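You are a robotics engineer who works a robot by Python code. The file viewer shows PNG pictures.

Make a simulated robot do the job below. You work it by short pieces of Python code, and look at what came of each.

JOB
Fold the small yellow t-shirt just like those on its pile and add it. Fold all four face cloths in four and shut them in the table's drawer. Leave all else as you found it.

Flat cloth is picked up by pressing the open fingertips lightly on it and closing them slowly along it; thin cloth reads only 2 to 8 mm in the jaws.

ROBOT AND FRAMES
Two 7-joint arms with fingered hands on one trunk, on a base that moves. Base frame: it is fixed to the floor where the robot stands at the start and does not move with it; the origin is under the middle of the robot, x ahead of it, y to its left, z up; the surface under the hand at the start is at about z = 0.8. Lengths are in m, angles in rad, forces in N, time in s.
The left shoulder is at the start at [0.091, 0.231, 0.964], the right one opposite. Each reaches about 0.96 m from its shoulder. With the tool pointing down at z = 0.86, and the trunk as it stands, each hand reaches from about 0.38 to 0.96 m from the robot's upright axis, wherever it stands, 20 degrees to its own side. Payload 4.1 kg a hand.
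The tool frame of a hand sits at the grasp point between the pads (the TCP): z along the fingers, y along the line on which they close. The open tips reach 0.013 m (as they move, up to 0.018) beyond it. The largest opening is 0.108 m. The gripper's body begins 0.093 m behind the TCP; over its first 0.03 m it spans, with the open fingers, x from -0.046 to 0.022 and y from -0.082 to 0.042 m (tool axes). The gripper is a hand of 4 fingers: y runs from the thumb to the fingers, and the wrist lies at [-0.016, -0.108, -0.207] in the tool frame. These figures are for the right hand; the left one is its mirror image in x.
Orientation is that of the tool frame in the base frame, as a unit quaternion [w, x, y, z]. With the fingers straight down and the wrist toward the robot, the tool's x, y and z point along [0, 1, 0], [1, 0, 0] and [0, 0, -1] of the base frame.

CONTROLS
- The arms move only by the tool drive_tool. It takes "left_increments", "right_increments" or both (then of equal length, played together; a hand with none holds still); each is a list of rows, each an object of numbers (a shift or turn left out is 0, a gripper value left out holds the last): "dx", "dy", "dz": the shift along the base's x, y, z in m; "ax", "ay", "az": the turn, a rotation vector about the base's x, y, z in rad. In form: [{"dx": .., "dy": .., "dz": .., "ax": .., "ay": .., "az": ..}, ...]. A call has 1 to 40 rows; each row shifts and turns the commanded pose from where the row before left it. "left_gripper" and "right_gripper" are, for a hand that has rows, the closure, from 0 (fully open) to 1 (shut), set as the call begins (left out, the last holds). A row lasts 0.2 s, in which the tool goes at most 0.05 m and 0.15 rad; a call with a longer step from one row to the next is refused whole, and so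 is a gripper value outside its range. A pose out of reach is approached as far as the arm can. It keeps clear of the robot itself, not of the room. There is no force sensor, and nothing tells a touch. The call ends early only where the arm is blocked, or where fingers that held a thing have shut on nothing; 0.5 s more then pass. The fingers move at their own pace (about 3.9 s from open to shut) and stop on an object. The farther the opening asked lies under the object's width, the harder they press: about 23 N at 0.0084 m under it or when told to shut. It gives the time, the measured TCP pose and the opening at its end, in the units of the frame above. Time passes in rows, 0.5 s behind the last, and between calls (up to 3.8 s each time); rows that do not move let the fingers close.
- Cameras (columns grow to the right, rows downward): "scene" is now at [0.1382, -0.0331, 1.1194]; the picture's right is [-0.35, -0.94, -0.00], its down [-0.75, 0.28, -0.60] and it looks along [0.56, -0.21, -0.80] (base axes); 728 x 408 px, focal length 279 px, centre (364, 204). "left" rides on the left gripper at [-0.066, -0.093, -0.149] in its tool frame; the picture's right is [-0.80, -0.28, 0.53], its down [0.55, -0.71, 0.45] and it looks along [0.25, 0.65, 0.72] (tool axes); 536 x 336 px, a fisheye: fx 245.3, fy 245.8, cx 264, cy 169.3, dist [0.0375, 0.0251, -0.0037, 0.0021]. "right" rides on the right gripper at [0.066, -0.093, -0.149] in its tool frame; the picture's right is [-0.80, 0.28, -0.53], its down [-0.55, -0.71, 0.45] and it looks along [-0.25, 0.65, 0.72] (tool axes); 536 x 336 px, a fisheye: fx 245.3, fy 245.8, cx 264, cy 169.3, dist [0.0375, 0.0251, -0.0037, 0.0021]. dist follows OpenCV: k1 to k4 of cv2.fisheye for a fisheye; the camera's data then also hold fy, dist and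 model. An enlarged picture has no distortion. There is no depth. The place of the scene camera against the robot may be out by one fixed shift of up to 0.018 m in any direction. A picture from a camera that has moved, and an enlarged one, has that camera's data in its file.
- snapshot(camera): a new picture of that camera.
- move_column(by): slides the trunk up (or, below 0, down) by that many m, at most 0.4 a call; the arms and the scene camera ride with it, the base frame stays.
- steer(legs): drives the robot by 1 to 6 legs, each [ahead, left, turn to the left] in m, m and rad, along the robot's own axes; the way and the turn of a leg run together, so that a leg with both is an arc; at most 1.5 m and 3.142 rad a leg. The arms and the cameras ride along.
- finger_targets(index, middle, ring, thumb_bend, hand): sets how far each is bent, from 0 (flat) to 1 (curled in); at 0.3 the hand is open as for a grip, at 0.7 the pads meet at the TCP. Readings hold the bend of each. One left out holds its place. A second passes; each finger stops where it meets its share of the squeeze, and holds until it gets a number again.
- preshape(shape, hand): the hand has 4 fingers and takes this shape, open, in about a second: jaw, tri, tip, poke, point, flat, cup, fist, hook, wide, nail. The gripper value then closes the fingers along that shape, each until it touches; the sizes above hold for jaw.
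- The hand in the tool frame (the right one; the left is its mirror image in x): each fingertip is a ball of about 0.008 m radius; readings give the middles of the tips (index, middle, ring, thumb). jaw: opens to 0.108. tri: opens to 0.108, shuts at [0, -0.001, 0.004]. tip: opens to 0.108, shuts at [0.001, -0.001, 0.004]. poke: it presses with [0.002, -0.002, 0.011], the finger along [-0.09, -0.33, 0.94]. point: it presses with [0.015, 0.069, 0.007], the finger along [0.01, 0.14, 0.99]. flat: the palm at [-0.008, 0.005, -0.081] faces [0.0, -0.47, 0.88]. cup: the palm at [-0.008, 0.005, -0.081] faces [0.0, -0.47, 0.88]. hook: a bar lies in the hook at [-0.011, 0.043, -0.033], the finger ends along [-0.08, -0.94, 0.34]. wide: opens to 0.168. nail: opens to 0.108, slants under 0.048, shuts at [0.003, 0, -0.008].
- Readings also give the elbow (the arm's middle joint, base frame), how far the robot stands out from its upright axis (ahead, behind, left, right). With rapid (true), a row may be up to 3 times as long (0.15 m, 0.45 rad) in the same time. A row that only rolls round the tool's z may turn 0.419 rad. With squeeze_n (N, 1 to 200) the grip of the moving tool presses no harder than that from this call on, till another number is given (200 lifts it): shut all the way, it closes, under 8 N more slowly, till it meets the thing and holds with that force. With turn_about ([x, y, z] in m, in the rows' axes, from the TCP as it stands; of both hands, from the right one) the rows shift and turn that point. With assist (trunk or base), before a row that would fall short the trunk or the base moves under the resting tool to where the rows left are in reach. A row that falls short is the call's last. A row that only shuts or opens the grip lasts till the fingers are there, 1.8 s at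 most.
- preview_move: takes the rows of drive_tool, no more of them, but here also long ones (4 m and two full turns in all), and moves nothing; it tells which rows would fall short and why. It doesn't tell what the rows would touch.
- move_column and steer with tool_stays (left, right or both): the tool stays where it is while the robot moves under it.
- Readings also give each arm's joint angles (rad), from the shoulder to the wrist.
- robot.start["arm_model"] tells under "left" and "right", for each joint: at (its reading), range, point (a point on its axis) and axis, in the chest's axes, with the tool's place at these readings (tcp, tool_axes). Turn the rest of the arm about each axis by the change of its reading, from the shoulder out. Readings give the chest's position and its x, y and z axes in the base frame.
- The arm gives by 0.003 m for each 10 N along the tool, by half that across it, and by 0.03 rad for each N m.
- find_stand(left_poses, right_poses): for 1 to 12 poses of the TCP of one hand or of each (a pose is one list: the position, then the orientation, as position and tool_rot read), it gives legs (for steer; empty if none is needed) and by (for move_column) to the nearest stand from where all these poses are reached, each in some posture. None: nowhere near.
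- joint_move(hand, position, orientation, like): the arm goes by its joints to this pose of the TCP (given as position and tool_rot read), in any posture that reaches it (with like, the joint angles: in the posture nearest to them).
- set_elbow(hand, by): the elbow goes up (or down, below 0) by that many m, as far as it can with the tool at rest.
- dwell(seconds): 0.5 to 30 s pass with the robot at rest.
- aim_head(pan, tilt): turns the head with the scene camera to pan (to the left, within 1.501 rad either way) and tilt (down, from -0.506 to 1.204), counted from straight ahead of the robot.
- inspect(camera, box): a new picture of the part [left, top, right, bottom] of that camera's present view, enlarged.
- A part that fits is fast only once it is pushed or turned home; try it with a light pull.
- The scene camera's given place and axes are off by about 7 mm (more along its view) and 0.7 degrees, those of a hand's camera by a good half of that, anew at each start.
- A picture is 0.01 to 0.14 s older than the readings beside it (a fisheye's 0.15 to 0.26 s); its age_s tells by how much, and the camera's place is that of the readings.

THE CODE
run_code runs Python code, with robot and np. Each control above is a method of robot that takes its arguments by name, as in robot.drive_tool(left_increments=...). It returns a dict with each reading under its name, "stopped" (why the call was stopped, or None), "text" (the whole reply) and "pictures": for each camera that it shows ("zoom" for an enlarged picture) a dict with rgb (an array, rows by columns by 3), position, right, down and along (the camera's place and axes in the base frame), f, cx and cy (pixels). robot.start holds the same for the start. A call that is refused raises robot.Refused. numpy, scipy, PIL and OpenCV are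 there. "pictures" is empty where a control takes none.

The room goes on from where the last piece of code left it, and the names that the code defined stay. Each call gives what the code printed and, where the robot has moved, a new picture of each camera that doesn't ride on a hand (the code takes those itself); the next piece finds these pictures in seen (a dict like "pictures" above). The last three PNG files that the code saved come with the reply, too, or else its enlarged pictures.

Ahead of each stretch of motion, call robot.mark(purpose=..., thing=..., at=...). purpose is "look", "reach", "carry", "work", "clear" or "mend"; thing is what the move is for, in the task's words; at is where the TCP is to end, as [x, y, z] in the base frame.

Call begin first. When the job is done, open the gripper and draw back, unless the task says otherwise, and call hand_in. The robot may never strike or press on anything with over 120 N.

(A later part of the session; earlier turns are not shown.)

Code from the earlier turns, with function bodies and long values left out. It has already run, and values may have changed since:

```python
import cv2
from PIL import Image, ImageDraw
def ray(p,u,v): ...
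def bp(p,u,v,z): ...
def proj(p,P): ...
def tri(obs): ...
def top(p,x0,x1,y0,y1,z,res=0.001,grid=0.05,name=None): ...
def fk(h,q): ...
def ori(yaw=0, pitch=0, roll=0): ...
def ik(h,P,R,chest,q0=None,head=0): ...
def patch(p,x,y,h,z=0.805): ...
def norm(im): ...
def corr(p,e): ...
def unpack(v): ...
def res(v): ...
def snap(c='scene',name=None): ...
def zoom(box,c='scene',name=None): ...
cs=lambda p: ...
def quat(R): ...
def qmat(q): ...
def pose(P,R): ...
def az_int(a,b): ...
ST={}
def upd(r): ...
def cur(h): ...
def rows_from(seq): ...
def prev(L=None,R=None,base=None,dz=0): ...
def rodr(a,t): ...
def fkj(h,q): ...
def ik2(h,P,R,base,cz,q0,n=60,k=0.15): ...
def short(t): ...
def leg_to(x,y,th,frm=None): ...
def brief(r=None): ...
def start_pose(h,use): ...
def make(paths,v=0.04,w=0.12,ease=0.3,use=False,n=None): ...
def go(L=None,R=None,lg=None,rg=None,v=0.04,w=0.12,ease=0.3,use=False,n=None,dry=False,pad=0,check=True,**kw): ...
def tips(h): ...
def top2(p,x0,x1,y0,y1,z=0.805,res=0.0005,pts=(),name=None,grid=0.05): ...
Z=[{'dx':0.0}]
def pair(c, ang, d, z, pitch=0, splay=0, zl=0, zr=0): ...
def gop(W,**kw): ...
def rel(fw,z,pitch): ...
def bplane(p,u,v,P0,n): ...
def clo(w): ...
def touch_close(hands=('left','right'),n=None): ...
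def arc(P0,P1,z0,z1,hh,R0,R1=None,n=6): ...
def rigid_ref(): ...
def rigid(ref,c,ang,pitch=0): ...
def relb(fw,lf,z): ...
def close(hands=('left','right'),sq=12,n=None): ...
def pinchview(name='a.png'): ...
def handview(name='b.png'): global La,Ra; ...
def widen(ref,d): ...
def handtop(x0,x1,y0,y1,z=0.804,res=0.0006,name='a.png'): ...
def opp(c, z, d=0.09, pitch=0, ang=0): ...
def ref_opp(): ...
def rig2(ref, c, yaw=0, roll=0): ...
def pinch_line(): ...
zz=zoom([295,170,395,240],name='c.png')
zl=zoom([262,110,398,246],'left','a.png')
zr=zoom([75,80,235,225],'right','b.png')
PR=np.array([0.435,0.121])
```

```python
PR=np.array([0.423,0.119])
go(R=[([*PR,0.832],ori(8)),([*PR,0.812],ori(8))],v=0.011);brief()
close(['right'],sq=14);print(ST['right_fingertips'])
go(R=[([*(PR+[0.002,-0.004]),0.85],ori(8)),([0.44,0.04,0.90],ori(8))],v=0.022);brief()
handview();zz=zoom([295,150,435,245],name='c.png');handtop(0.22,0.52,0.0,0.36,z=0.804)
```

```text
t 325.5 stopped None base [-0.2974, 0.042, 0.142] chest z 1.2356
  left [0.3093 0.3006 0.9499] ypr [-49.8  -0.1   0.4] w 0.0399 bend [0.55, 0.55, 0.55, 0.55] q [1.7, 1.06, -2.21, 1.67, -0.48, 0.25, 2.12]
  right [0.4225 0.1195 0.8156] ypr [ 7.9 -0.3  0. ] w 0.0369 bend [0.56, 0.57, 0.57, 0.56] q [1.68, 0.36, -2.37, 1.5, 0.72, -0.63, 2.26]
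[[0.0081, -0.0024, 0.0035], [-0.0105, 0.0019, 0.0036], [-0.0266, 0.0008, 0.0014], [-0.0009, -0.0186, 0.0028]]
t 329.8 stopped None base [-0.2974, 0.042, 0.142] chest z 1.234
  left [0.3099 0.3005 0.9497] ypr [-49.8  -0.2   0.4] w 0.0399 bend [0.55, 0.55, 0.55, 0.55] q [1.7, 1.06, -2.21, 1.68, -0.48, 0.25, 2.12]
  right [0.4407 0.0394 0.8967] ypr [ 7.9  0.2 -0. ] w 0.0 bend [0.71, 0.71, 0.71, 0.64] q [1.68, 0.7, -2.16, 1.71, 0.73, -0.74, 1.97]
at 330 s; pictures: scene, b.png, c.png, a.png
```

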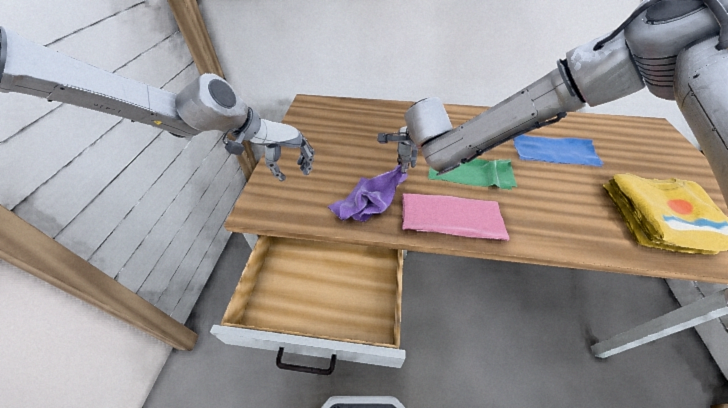

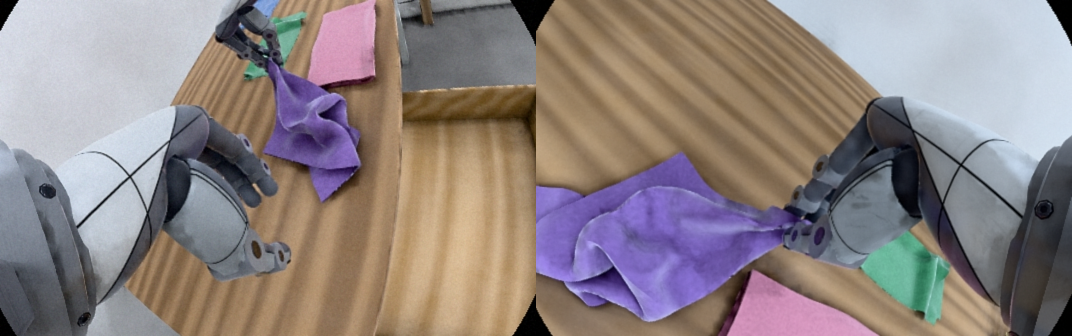

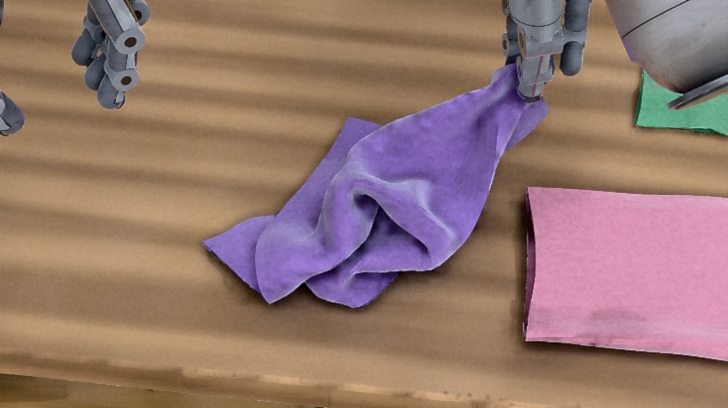

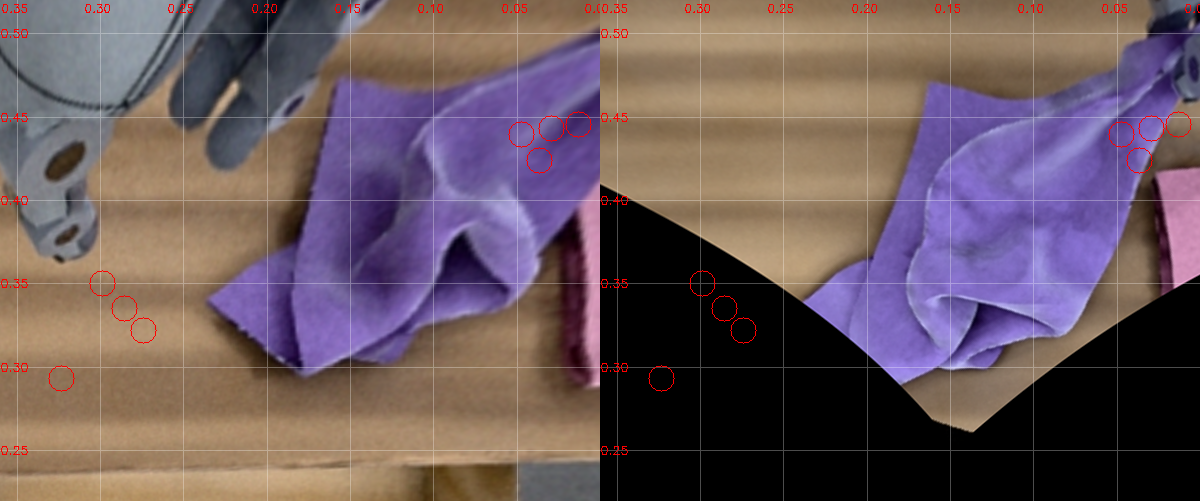

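```python
zl=zoom([240,40,350,170],'left','a.png');zr=zoom([130,140,310,290],'right','b.png');zz=zoom([375,150,430,200],name='c.png')
```

```text
at 330 s; pictures: a.png, b.png, c.png
```

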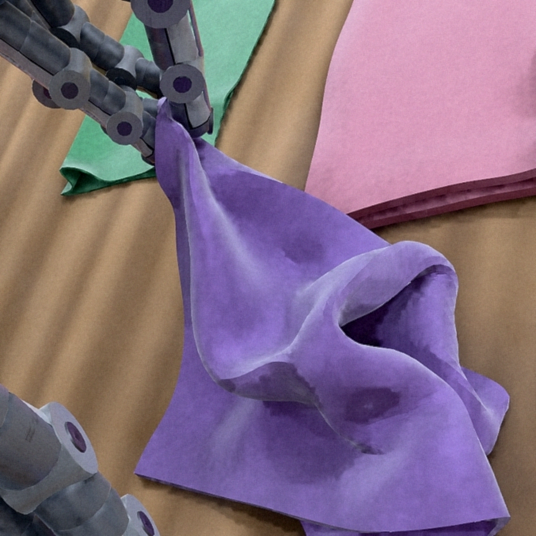

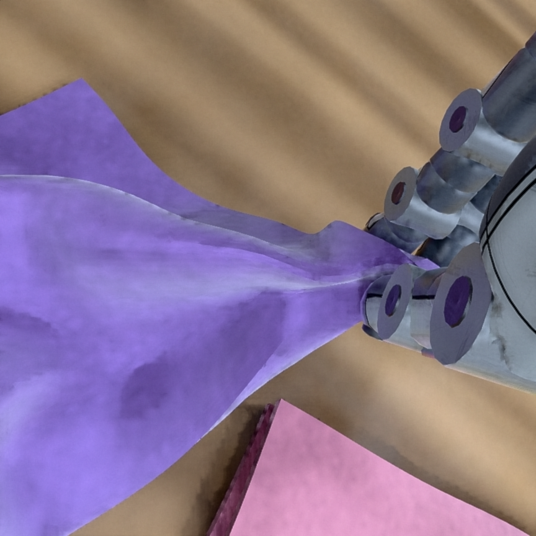

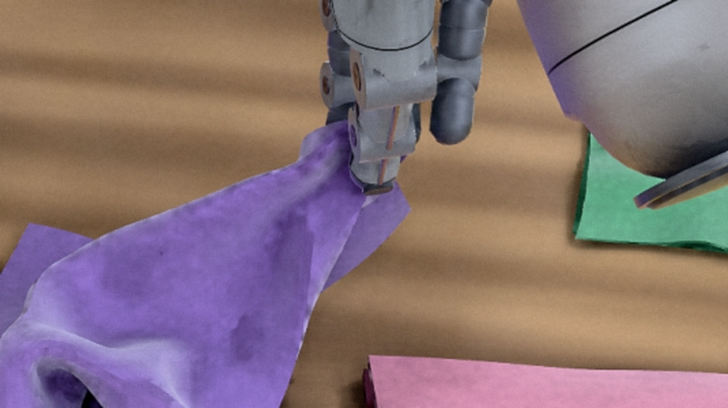

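```python
robot.mark(purpose='mend',thing='the purple face cloth',at=[0.45,0.15,0.845])
go(R=[([0.455,0.025,0.835],ori(8))],v=0.02)
upd(robot.drive_tool(right_increments=Z,right_gripper=clo(0.036)))
PL=np.array([0.338,0.215]);PR=np.array([0.452,0.148])
go(L=[([0.315,0.285,0.93],ori(-47)),([0.33,0.24,0.89],ori(-42)),([*PL,0.85],ori(-38))],R=[([0.455,0.03,0.885],ori(18)),([0.455,0.10,0.89],ori(60)),([*PR,0.85],ori(88))],lg=clo(0.03),v=0.035,w=0.135);brief()
handview();handtop(0.24,0.54,0.0,0.32,z=0.804);zz=zoom([295,150,435,245],name='c.png')
```

```text
t 336.4 stopped None base [-0.2974, 0.042, 0.142] chest z 1.2346
  left [0.3377 0.2147 0.85  ] ypr [-38.    0.4  -0.2] w 0.0288 bend [0.59, 0.59, 0.59, 0.59] q [1.63, 0.74, -2.32, 1.59, -0.35, -0.1, 2.31]
  right [0.4522 0.1484 0.8504] ypr [88.4 -0.1  0.3] w 0.0351 bend [0.56, 0.56, 0.57, 0.57] q [1.54, 0.34, -2.41, 0.79, 0.33, 0.71, 1.43]
at 336 s; pictures: scene, b.png, a.png, c.png
```

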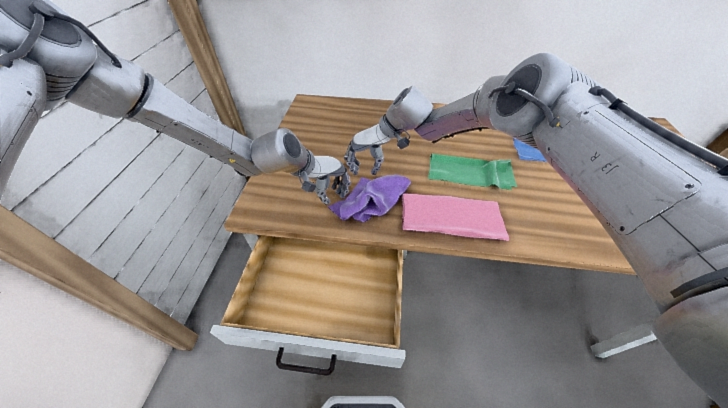

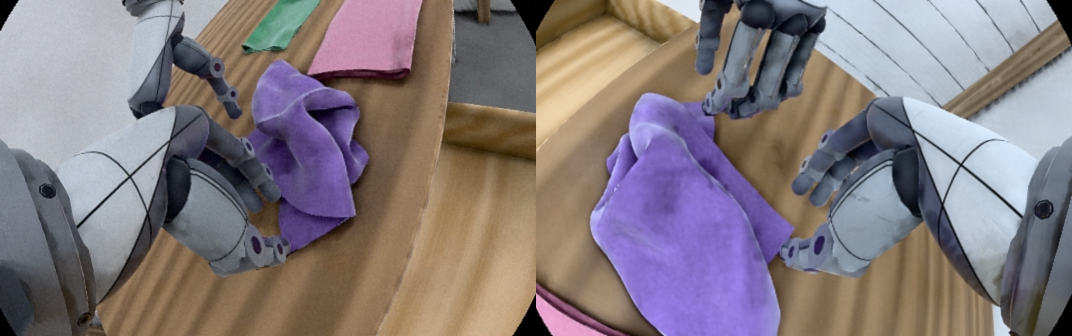

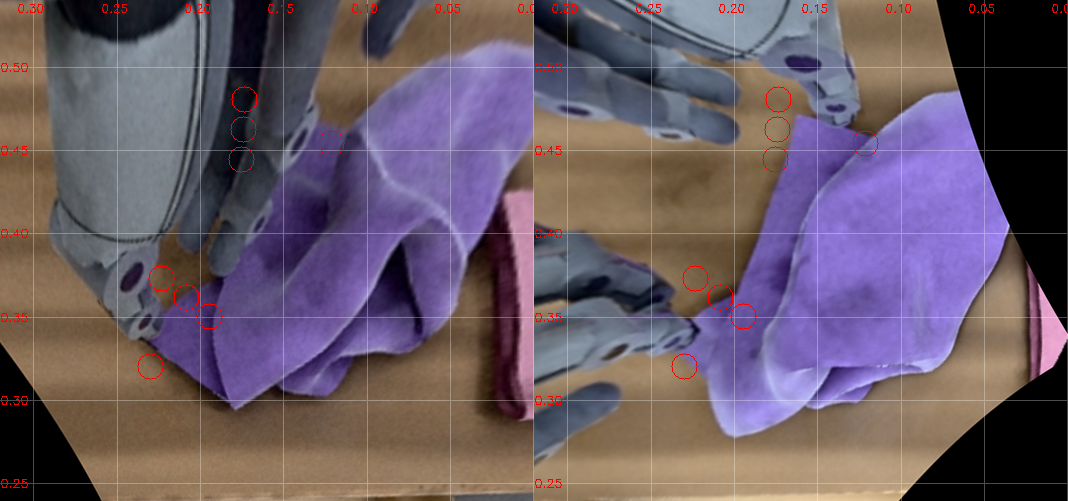

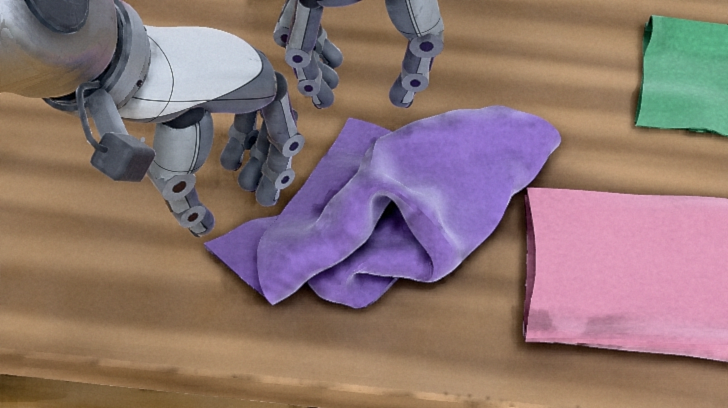

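```python
PL=np.array([0.336,0.215]);PR=np.array([0.448,0.155]);YL,YR=-40,86
go(L=[([*PL,0.832],ori(YL)),([*PL,0.8115],ori(YL))],R=[([*PR,0.832],ori(YR)),([*PR,0.8115],ori(YR))],v=0.011);brief()
close(sq=14);print(ST['left_fingertips'],ST['right_fingertips']);pinchview()
go(L=[([*(PL+[-0.002,0.003]),0.84],ori(YL)),([0.325,0.25,0.885],ori(YL+8))],R=[([*PR,0.84],ori(YR)),([0.445,0.135,0.885],ori(YR-25))],v=0.02);brief()
handview();zz=zoom([285,140,435,245],name='c.png')
```

```text
t 337.9 stopped None base [-0.2974, 0.042, 0.142] chest z 1.2348
  left [0.3368 0.2136 0.8167] ypr [-39.9   0.4  -0. ] w 0.0303 bend [0.61, 0.59, 0.59, 0.59] q [1.53, 0.72, -2.26, 1.52, -0.38, -0.08, 2.26]
  right [0.4485 0.1546 0.8147] ypr [85.9  0.4 -0.4] w 0.0354 bend [0.56, 0.56, 0.57, 0.57] q [1.43, 0.31, -2.28, 0.69, 0.16, 0.68, 1.51]
[[-0.009, 0.0184, 0.0041], [0.0099, -0.0035, 0.0019], [0.028, 0.0036, -0.0005], [-0.0046, 0.0065, 0.0001]] [[0.0088, 0.0018, 0.0043], [-0.0101, 0.0008, 0.005], [-0.0269, -0.0005, -0.0003], [-0.0009, -0.0148, 0.0034]]
t 341.9 stopped None base [-0.2974, 0.042, 0.142] chest z 1.2342
  left [0.3228 0.2511 0.8803] ypr [-32.2  -0.7  -0.1] w 0.0024 bend [0.63, 0.72, 0.71, 0.72] q [1.74, 0.81, -2.42, 1.72, -0.28, -0.15, 2.34]
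  right [0.4449 0.1347 0.8812] ypr [60.9 -0.1  0.2] w 0.0 bend [0.7, 0.71, 0.72, 0.65] q [1.65, 0.52, -2.3, 1.21, 0.08, 0.2, 1.96]
at 342 s; pictures: scene, a.png, b.png, c.png
```

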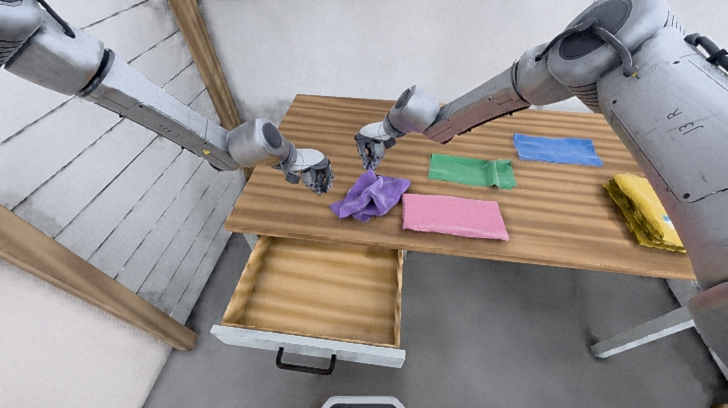

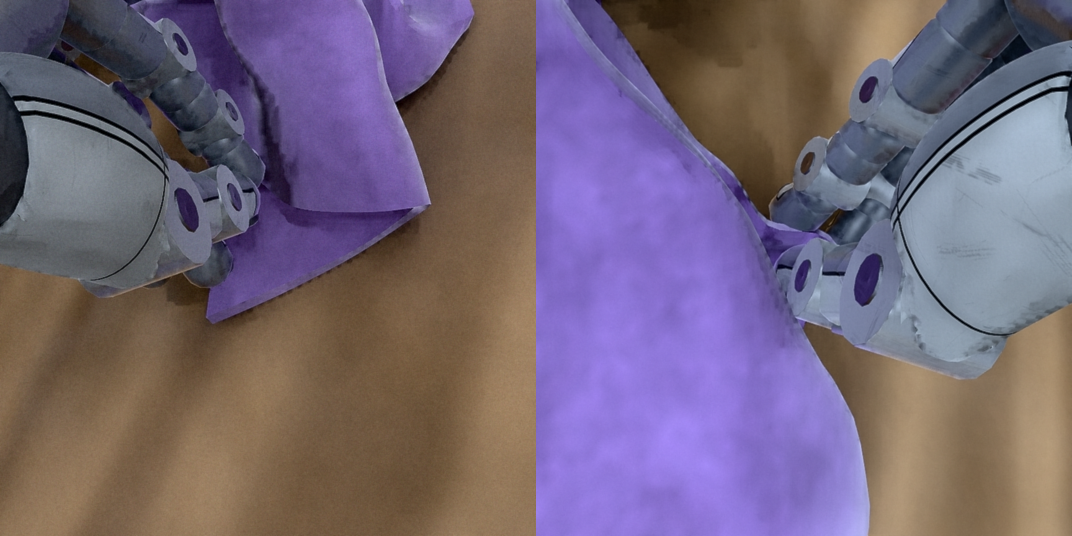

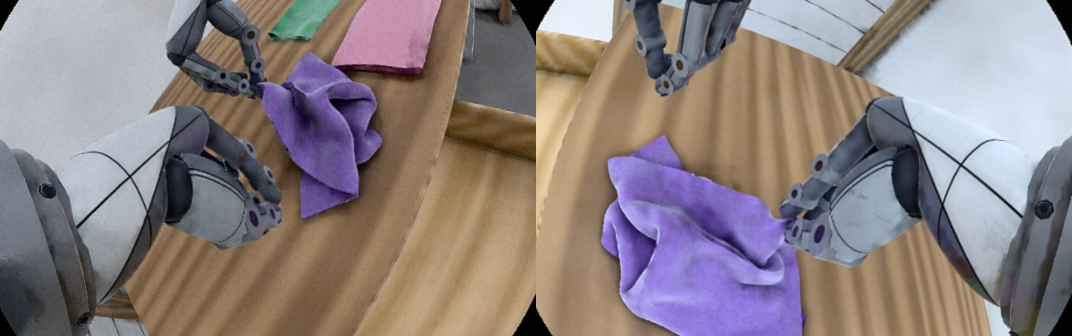

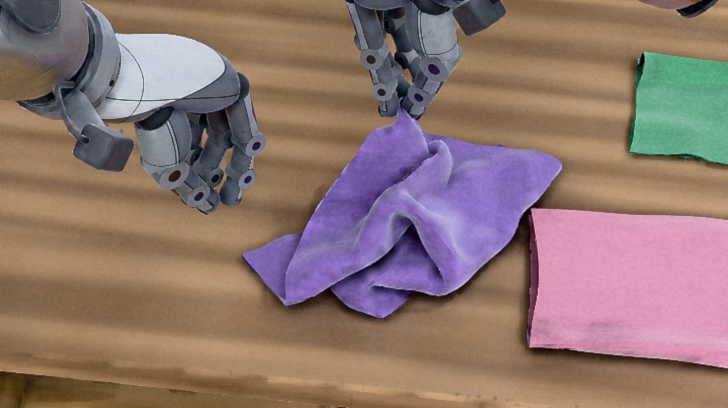

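```python
robot.mark(purpose='mend',thing='the purple face cloth',at=[0.39,0.08,0.98])
go(L=[([0.32,0.27,0.89],ori(-34)),([0.32,0.28,0.895],ori(-35))],R=[([0.42,0.11,0.94],ori(40)),([0.385,0.085,0.985],ori(22))],lg=clo(0.04),v=0.025);brief()
handview();zz=zoom([285,120,435,245],name='c.png');handtop(0.24,0.54,0.0,0.32,z=0.804)
```

```text
t 343.8 stopped None base [-0.2974, 0.042, 0.142] chest z 1.2351
  left [0.3193 0.2811 0.8952] ypr [-34.9  -0.2   0.2] w 0.0399 bend [0.55, 0.55, 0.55, 0.55] q [1.72, 0.91, -2.37, 1.72, -0.33, -0.07, 2.27]
  right [0.3846 0.084  0.9852] ypr [22.3  0.1 -0.2] w 0.0 bend [0.7, 0.71, 0.72, 0.65] q [2.09, 0.59, -2.53, 1.88, 0.54, -0.4, 2.3]
at 346 s; pictures: scene, b.png, c.png, a.png
```

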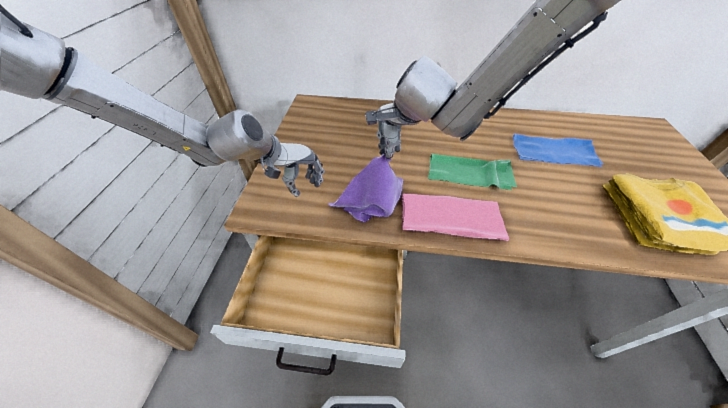

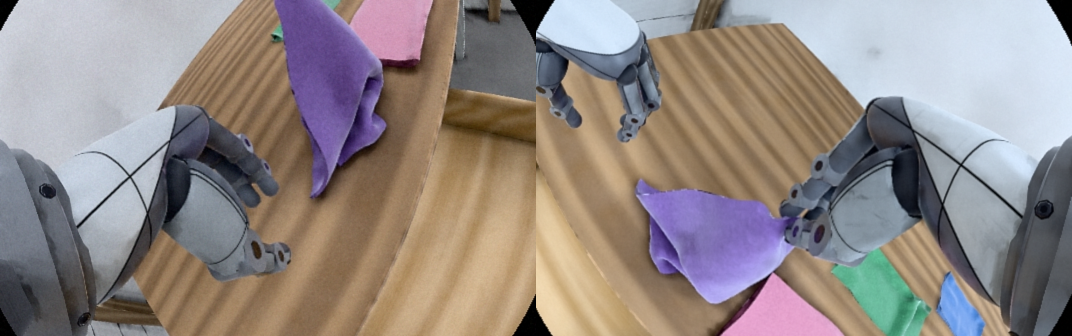

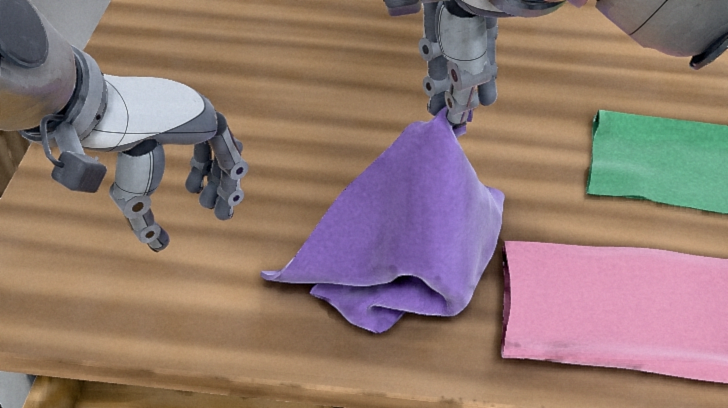

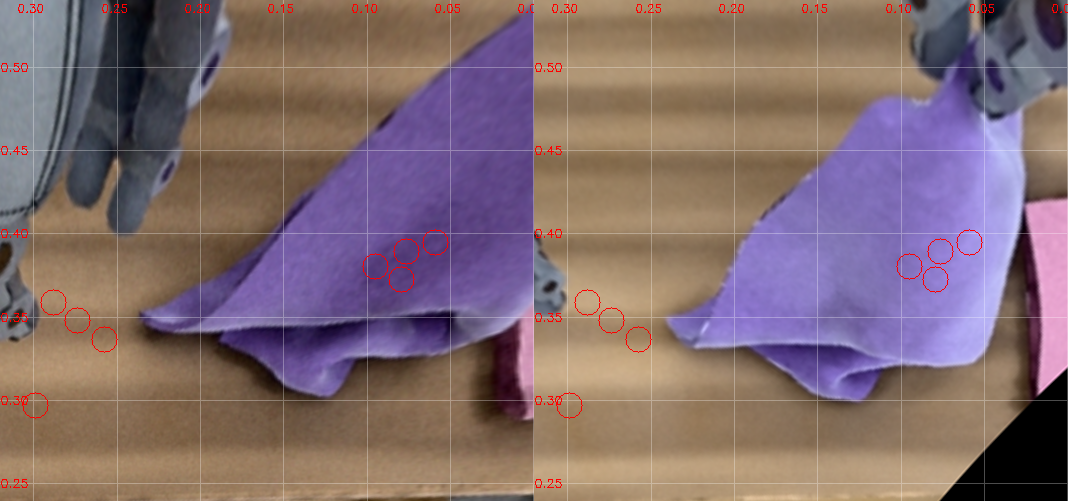

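```python
zl=zoom([280,110,390,220],'left','a.png');zr=zoom([85,165,195,285],'right','b.png');zz=zoom([320,185,390,230],name='c.png')
```

```text
at 346 s; pictures: a.png, b.png, c.png
```

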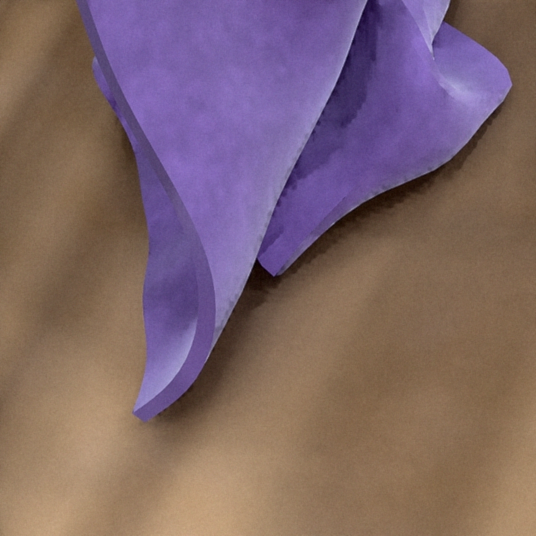

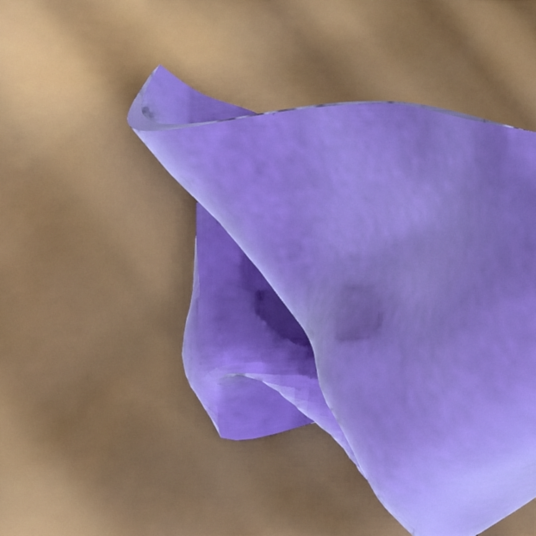

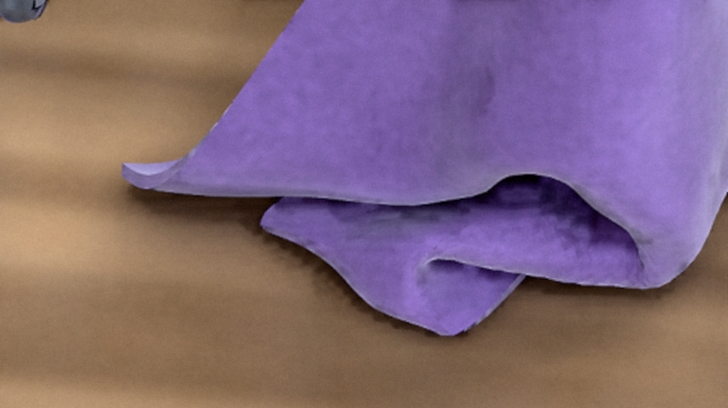

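```python
X,e=tri([(zl,142,415),(zr,160,67),(zz,123,170)]);print(X,e)
PL=np.array([X[0]-0.005,X[1]-0.024]);YL=-12
robot.mark(purpose='mend',thing='the purple face cloth',at=[*PL,0.812])
go(L=[([PL[0]-0.004,PL[1]+0.022,0.86],ori(-18)),([PL[0],PL[1]+0.008,0.828],ori(YL)),([*PL,0.8135],ori(YL))],v=0.016);brief()
close(['left'],sq=14);print(ST['left_fingertips']);handview();zl=zoom([190,130,370,300],'left','a.png');zr=zoom([60,130,200,270],'right','c.png')
```

```text
[0.34827288 0.23599979 0.80643086] [array([ 0.7, -1.6]), array([2.9, 3.7]), array([-6. , -1.3])]
t 347.9 stopped None base [-0.2974, 0.042, 0.142] chest z 1.2328
  left [0.3434 0.2119 0.8139] ypr [-12.    0.1   0.1] w 0.0402 bend [0.55, 0.55, 0.55, 0.55] q [1.61, 0.64, -2.34, 1.73, 0.21, -0.55, 2.2]
  right [0.3848 0.0844 0.9857] ypr [22.2  0.1 -0.3] w 0.0 bend [0.7, 0.71, 0.72, 0.65] q [2.1, 0.58, -2.53, 1.88, 0.55, -0.4, 2.3]
[[-0.0101, 0.0023, 0.0042], [0.0091, 0.0057, 0.0046], [0.028, 0.0015, 0.0003], [0.0001, -0.012, 0.0043]]
at 350 s; pictures: scene, b.png, a.png, c.png
```

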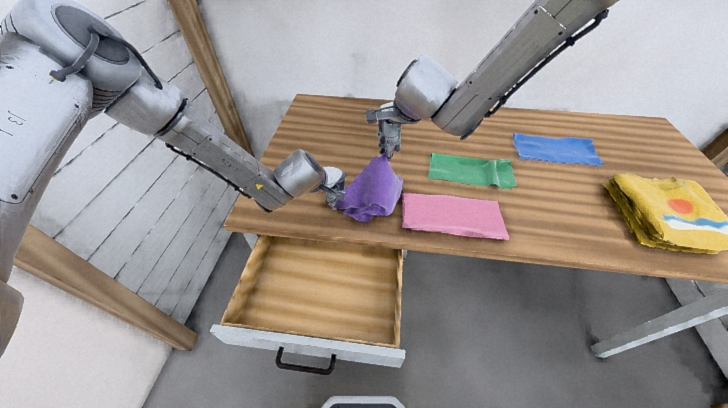

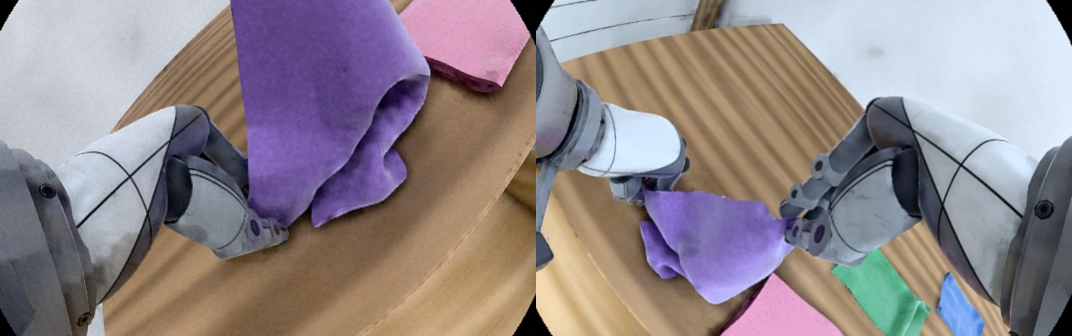

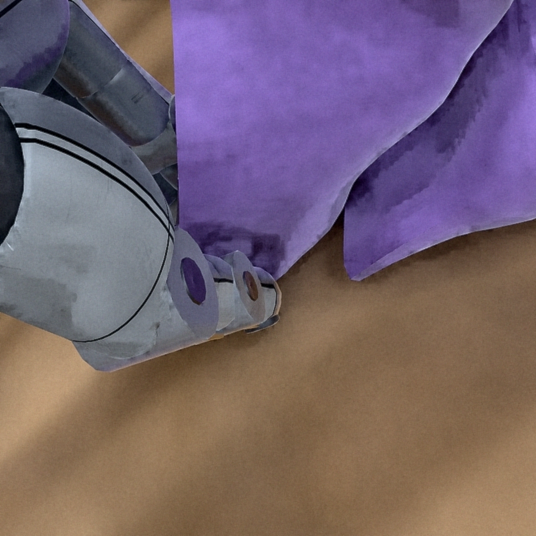

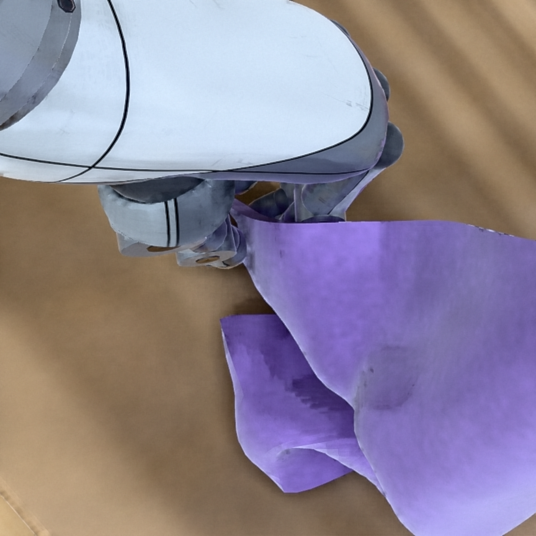

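```python
brief()
S=snap('scene','s.png')
handview()
```

```text
t 350.4 stopped None base [-0.2974, 0.042, 0.142] chest z 1.2328
  left [0.3439 0.211  0.8141] ypr [-12.    0.2   0. ] w 0.0 bend [0.7, 0.7, 0.72, 0.7] q [1.61, 0.63, -2.34, 1.72, 0.21, -0.54, 2.2]
  right [0.3847 0.0841 0.9854] ypr [22.2  0.1 -0.3] w 0.0 bend [0.7, 0.71, 0.72, 0.65] q [2.1, 0.58, -2.53, 1.88, 0.55, -0.4, 2.3]
at 350 s; pictures: s.png, b.png
```

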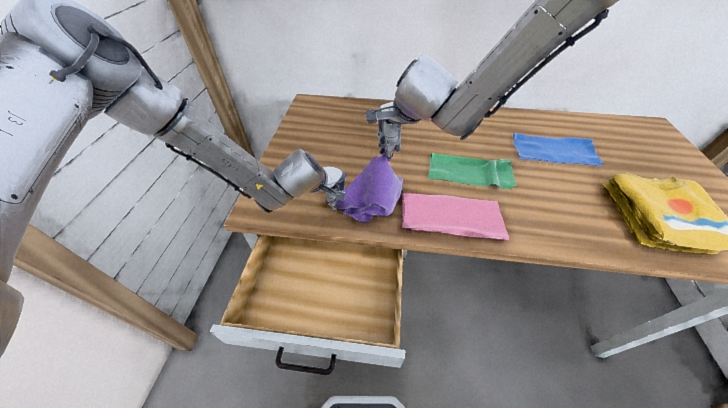

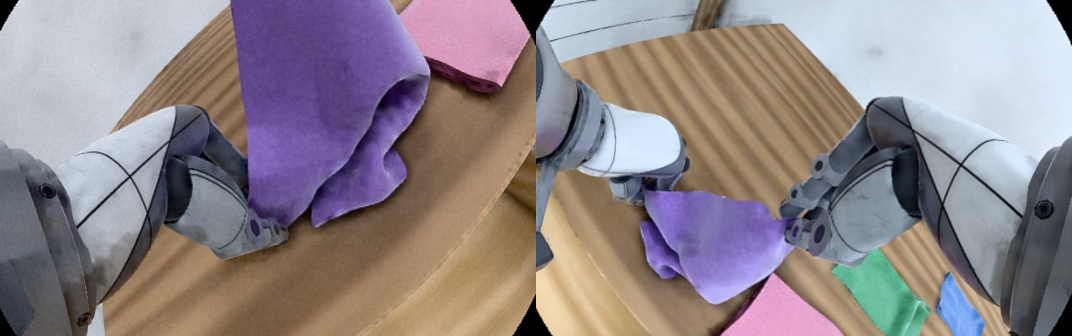

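```python
z=zoom([310,130,430,240],'scene','a.png')
```

```text
at 350 s; pictures: a.png
```

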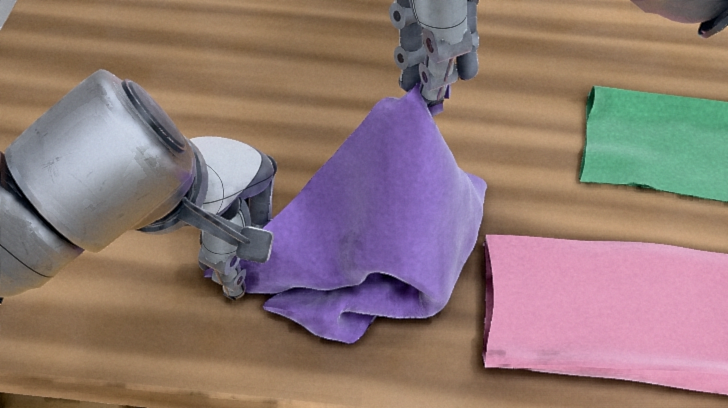

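```python
robot.mark(purpose='mend',thing='purple face cloth',at=[0.31,0.36,1.10])
L=[((0.342,0.245,0.885),ori(-10)),((0.33,0.32,1.01),ori(-7)),((0.31,0.362,1.10),ori(-5))]
R=[((0.375,0.092,1.025),ori(18)),((0.345,0.12,1.08),ori(11)),((0.31,0.147,1.10),ori(5))]
go(L=L,R=R,v=0.035,dry=True)
go(L=L,R=R,v=0.035)
brief();handview();z=zoom([230,60,470,260],'scene','a.png')
```

```text
11 rows: every row is in reach
t 353.9 stopped None base [-0.2974, 0.042, 0.142] chest z 1.2335
  left [0.3085 0.3625 1.0994] ypr [-5.2 -0.4  0.1] w 0.0 bend [0.7, 0.7, 0.72, 0.7] q [2.05, 1.27, -2.17, 2.15, 1.1, -0.66, 1.3]
  right [0.3098 0.1478 1.0999] ypr [ 5.1 -0.1  0.3] w 0.0 bend [0.7, 0.71, 0.72, 0.66] q [2.26, 0.61, -2.14, 2.07, 1.23, -0.87, 2.1]
at 356 s; pictures: scene, b.png, a.png
```

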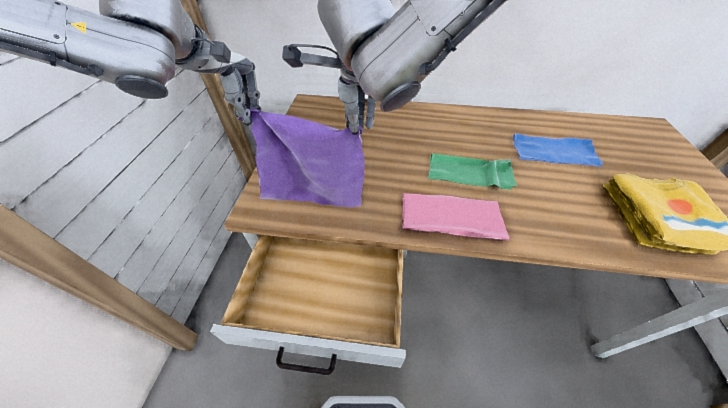

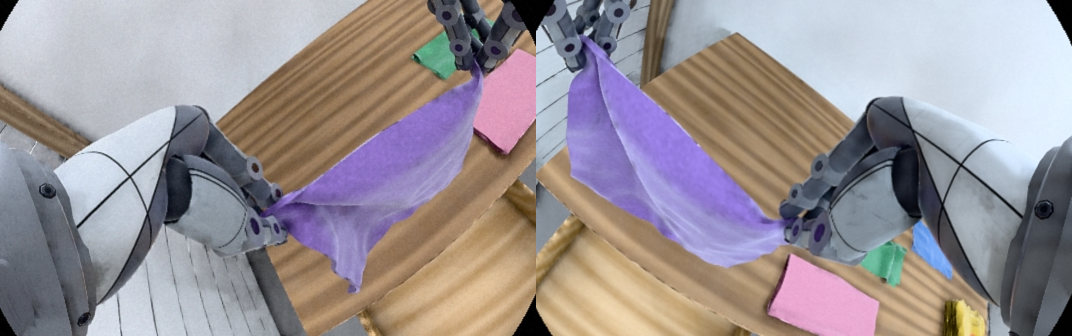

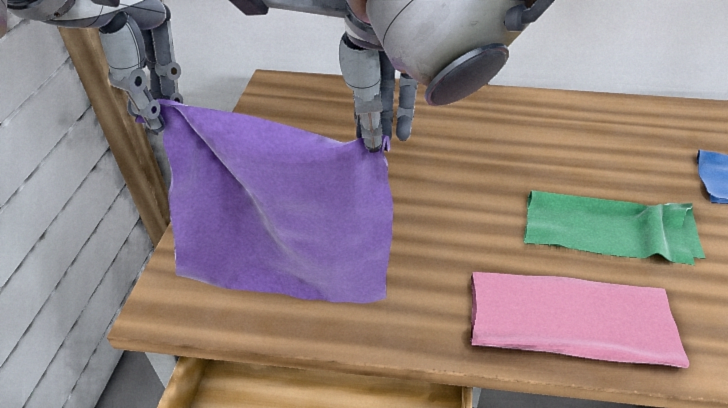

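```python
a1=zoom([225,85,305,145],'scene');a2=zoom([325,100,405,160],'scene')
Image.fromarray(np.hstack([a1['rgb'],a2['rgb']])).save('a.png')
b1=zoom([380,20,536,140],'left');b2=zoom([0,0,156,120],'right')
Image.fromarray(np.hstack([b1['rgb'],b2['rgb']])).save('b.png')
pinchview('c.png')
```

```text
at 358 s; pictures: a.png, b.png, c.png
```

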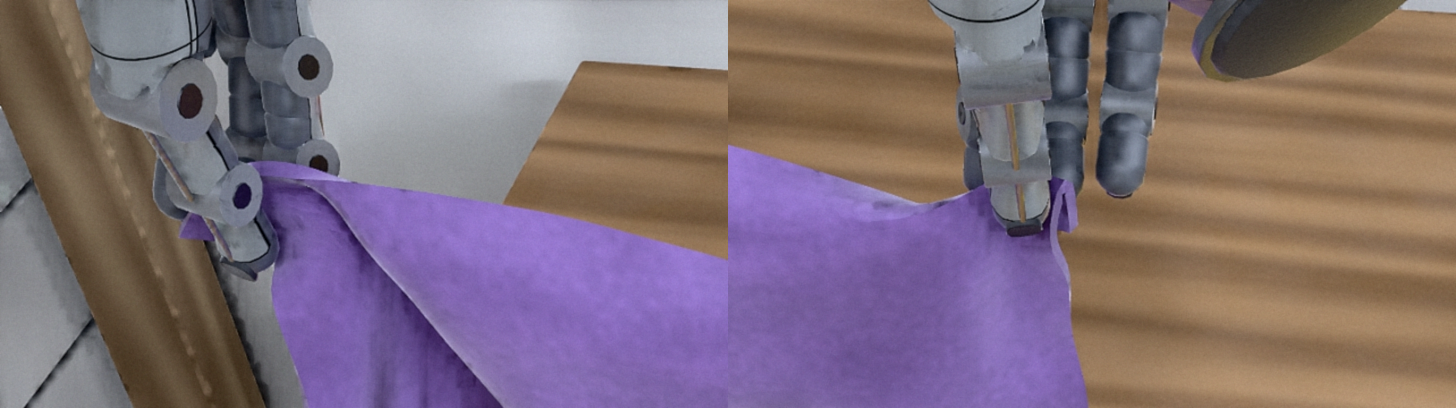

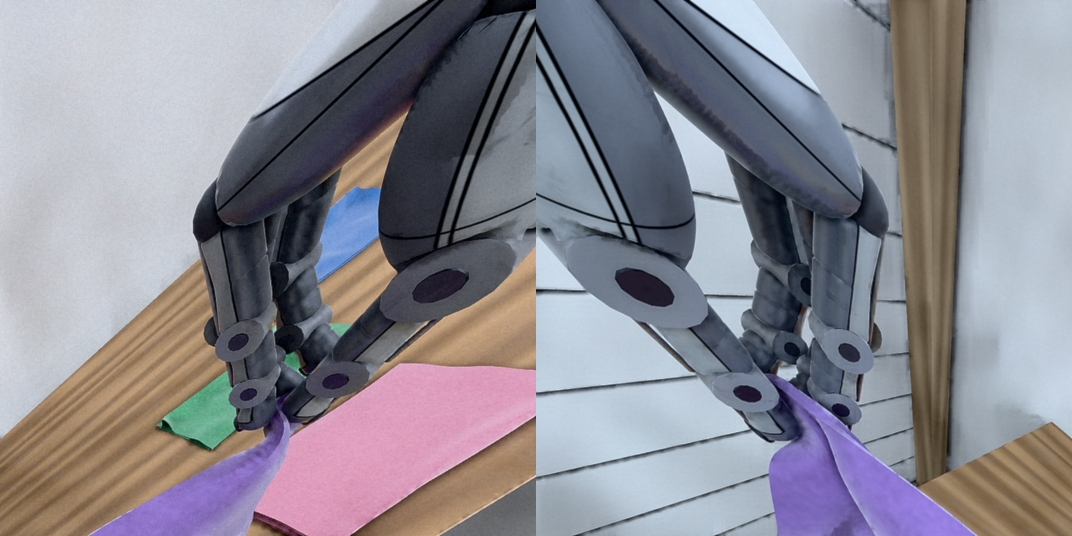

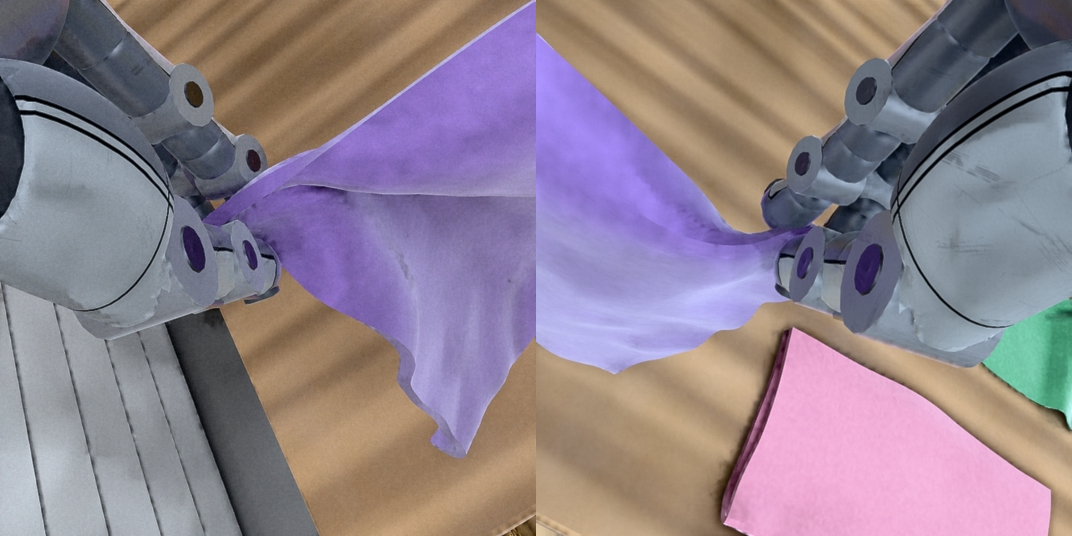

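```python
ref=rigid_ref();print(ref['c'],ref['ang'])
yc=0.255
W=[rigid(ref,(0.45,yc,1.105),0,8),rigid(ref,(0.585,yc,1.085),0,16)]
W2=[rigid(ref,(0.565,yc,1.045),0,18),rigid(ref,(0.50,yc,0.985),0,19),rigid(ref,(0.40,yc,0.895),0,20),rigid(ref,(0.33,yc,0.845),0,21),rigid(ref,(0.295,yc,0.828),0,22)]
gop(W+W2,v=0.035,dry=True)
```

```text
[0.30915 0.25515 1.09965] 0.3469194369961599
23 rows: every row is in reach
at 358 s; pictures: scene
```

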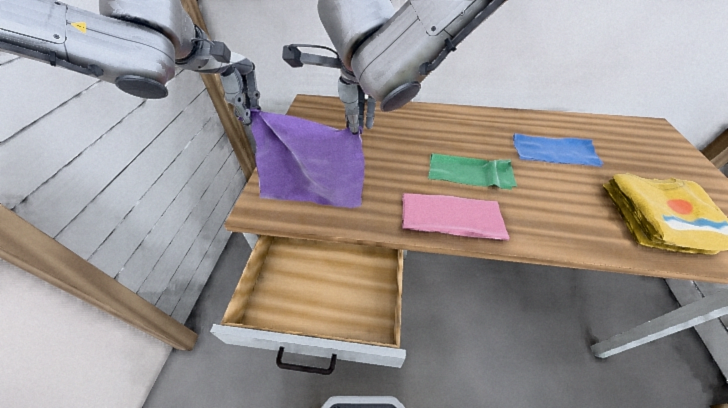

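```python
robot.mark(purpose='mend',thing='purple face cloth',at=[0.295,0.255,0.828])
gop(W+W2,v=0.033)
brief();handview();S=snap('scene');top2(S,0.22,0.66,0.0,0.5,z=0.804,res=0.0007,name='a.png')
```

```text
t 363.5 stopped None base [-0.2974, 0.042, 0.142] chest z 1.2342
  left [0.2954 0.3626 0.8272] ypr [-6.  21.8  2.2] w 0.0 bend [0.69, 0.69, 0.72, 0.7] q [0.84, 1.11, -1.59, 1.89, -0.37, -0.77, 1.88]
  right [0.2951 0.1479 0.828 ] ypr [ 4.7 21.7 -1.5] w 0.0 bend [0.7, 0.71, 0.72, 0.66] q [1.44, 0.35, -2.13, 1.88, 0.28, -1.54, 2.45]
at 364 s; pictures: scene, b.png, a.png
```

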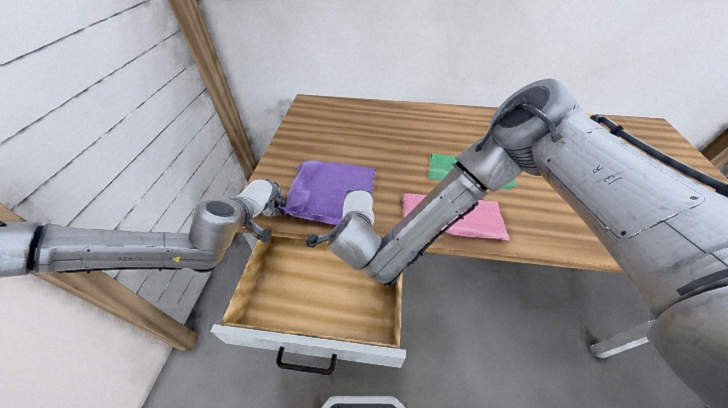

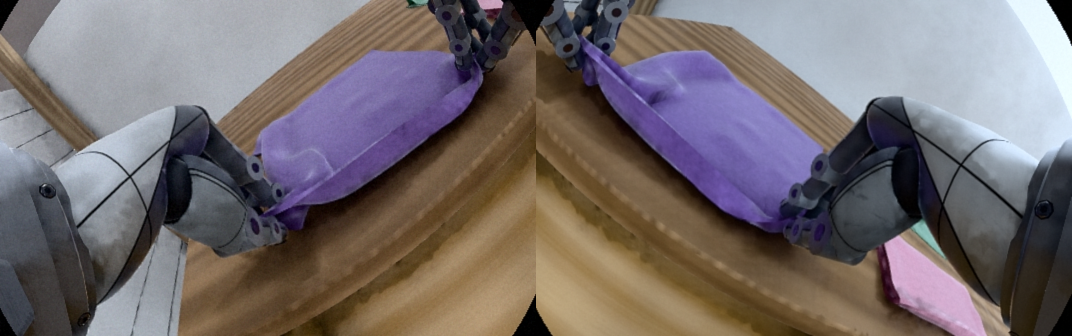

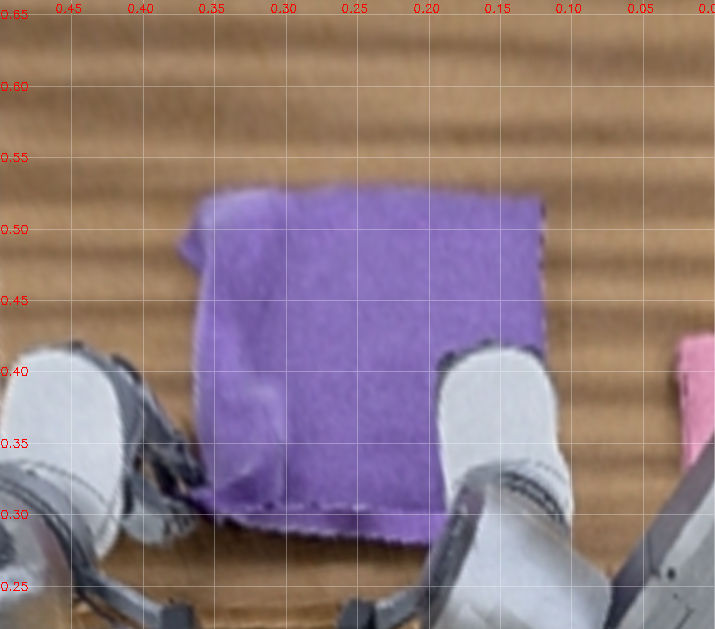

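```python
zoom([265,145,395,235],'scene','a.png')
b1=zoom([220,30,500,240],'left');b2=zoom([20,20,300,230],'right')
Image.fromarray(cv2.resize(b1['rgb'],None,fx=1.6,fy=1.6,interpolation=cv2.INTER_CUBIC)).save('b.png');Image.fromarray(cv2.resize(b2['rgb'],None,fx=1.6,fy=1.6,interpolation=cv2.INTER_CUBIC)).save('c.png')
```

```text
at 364 s; pictures: a.png, b.png, c.png
```

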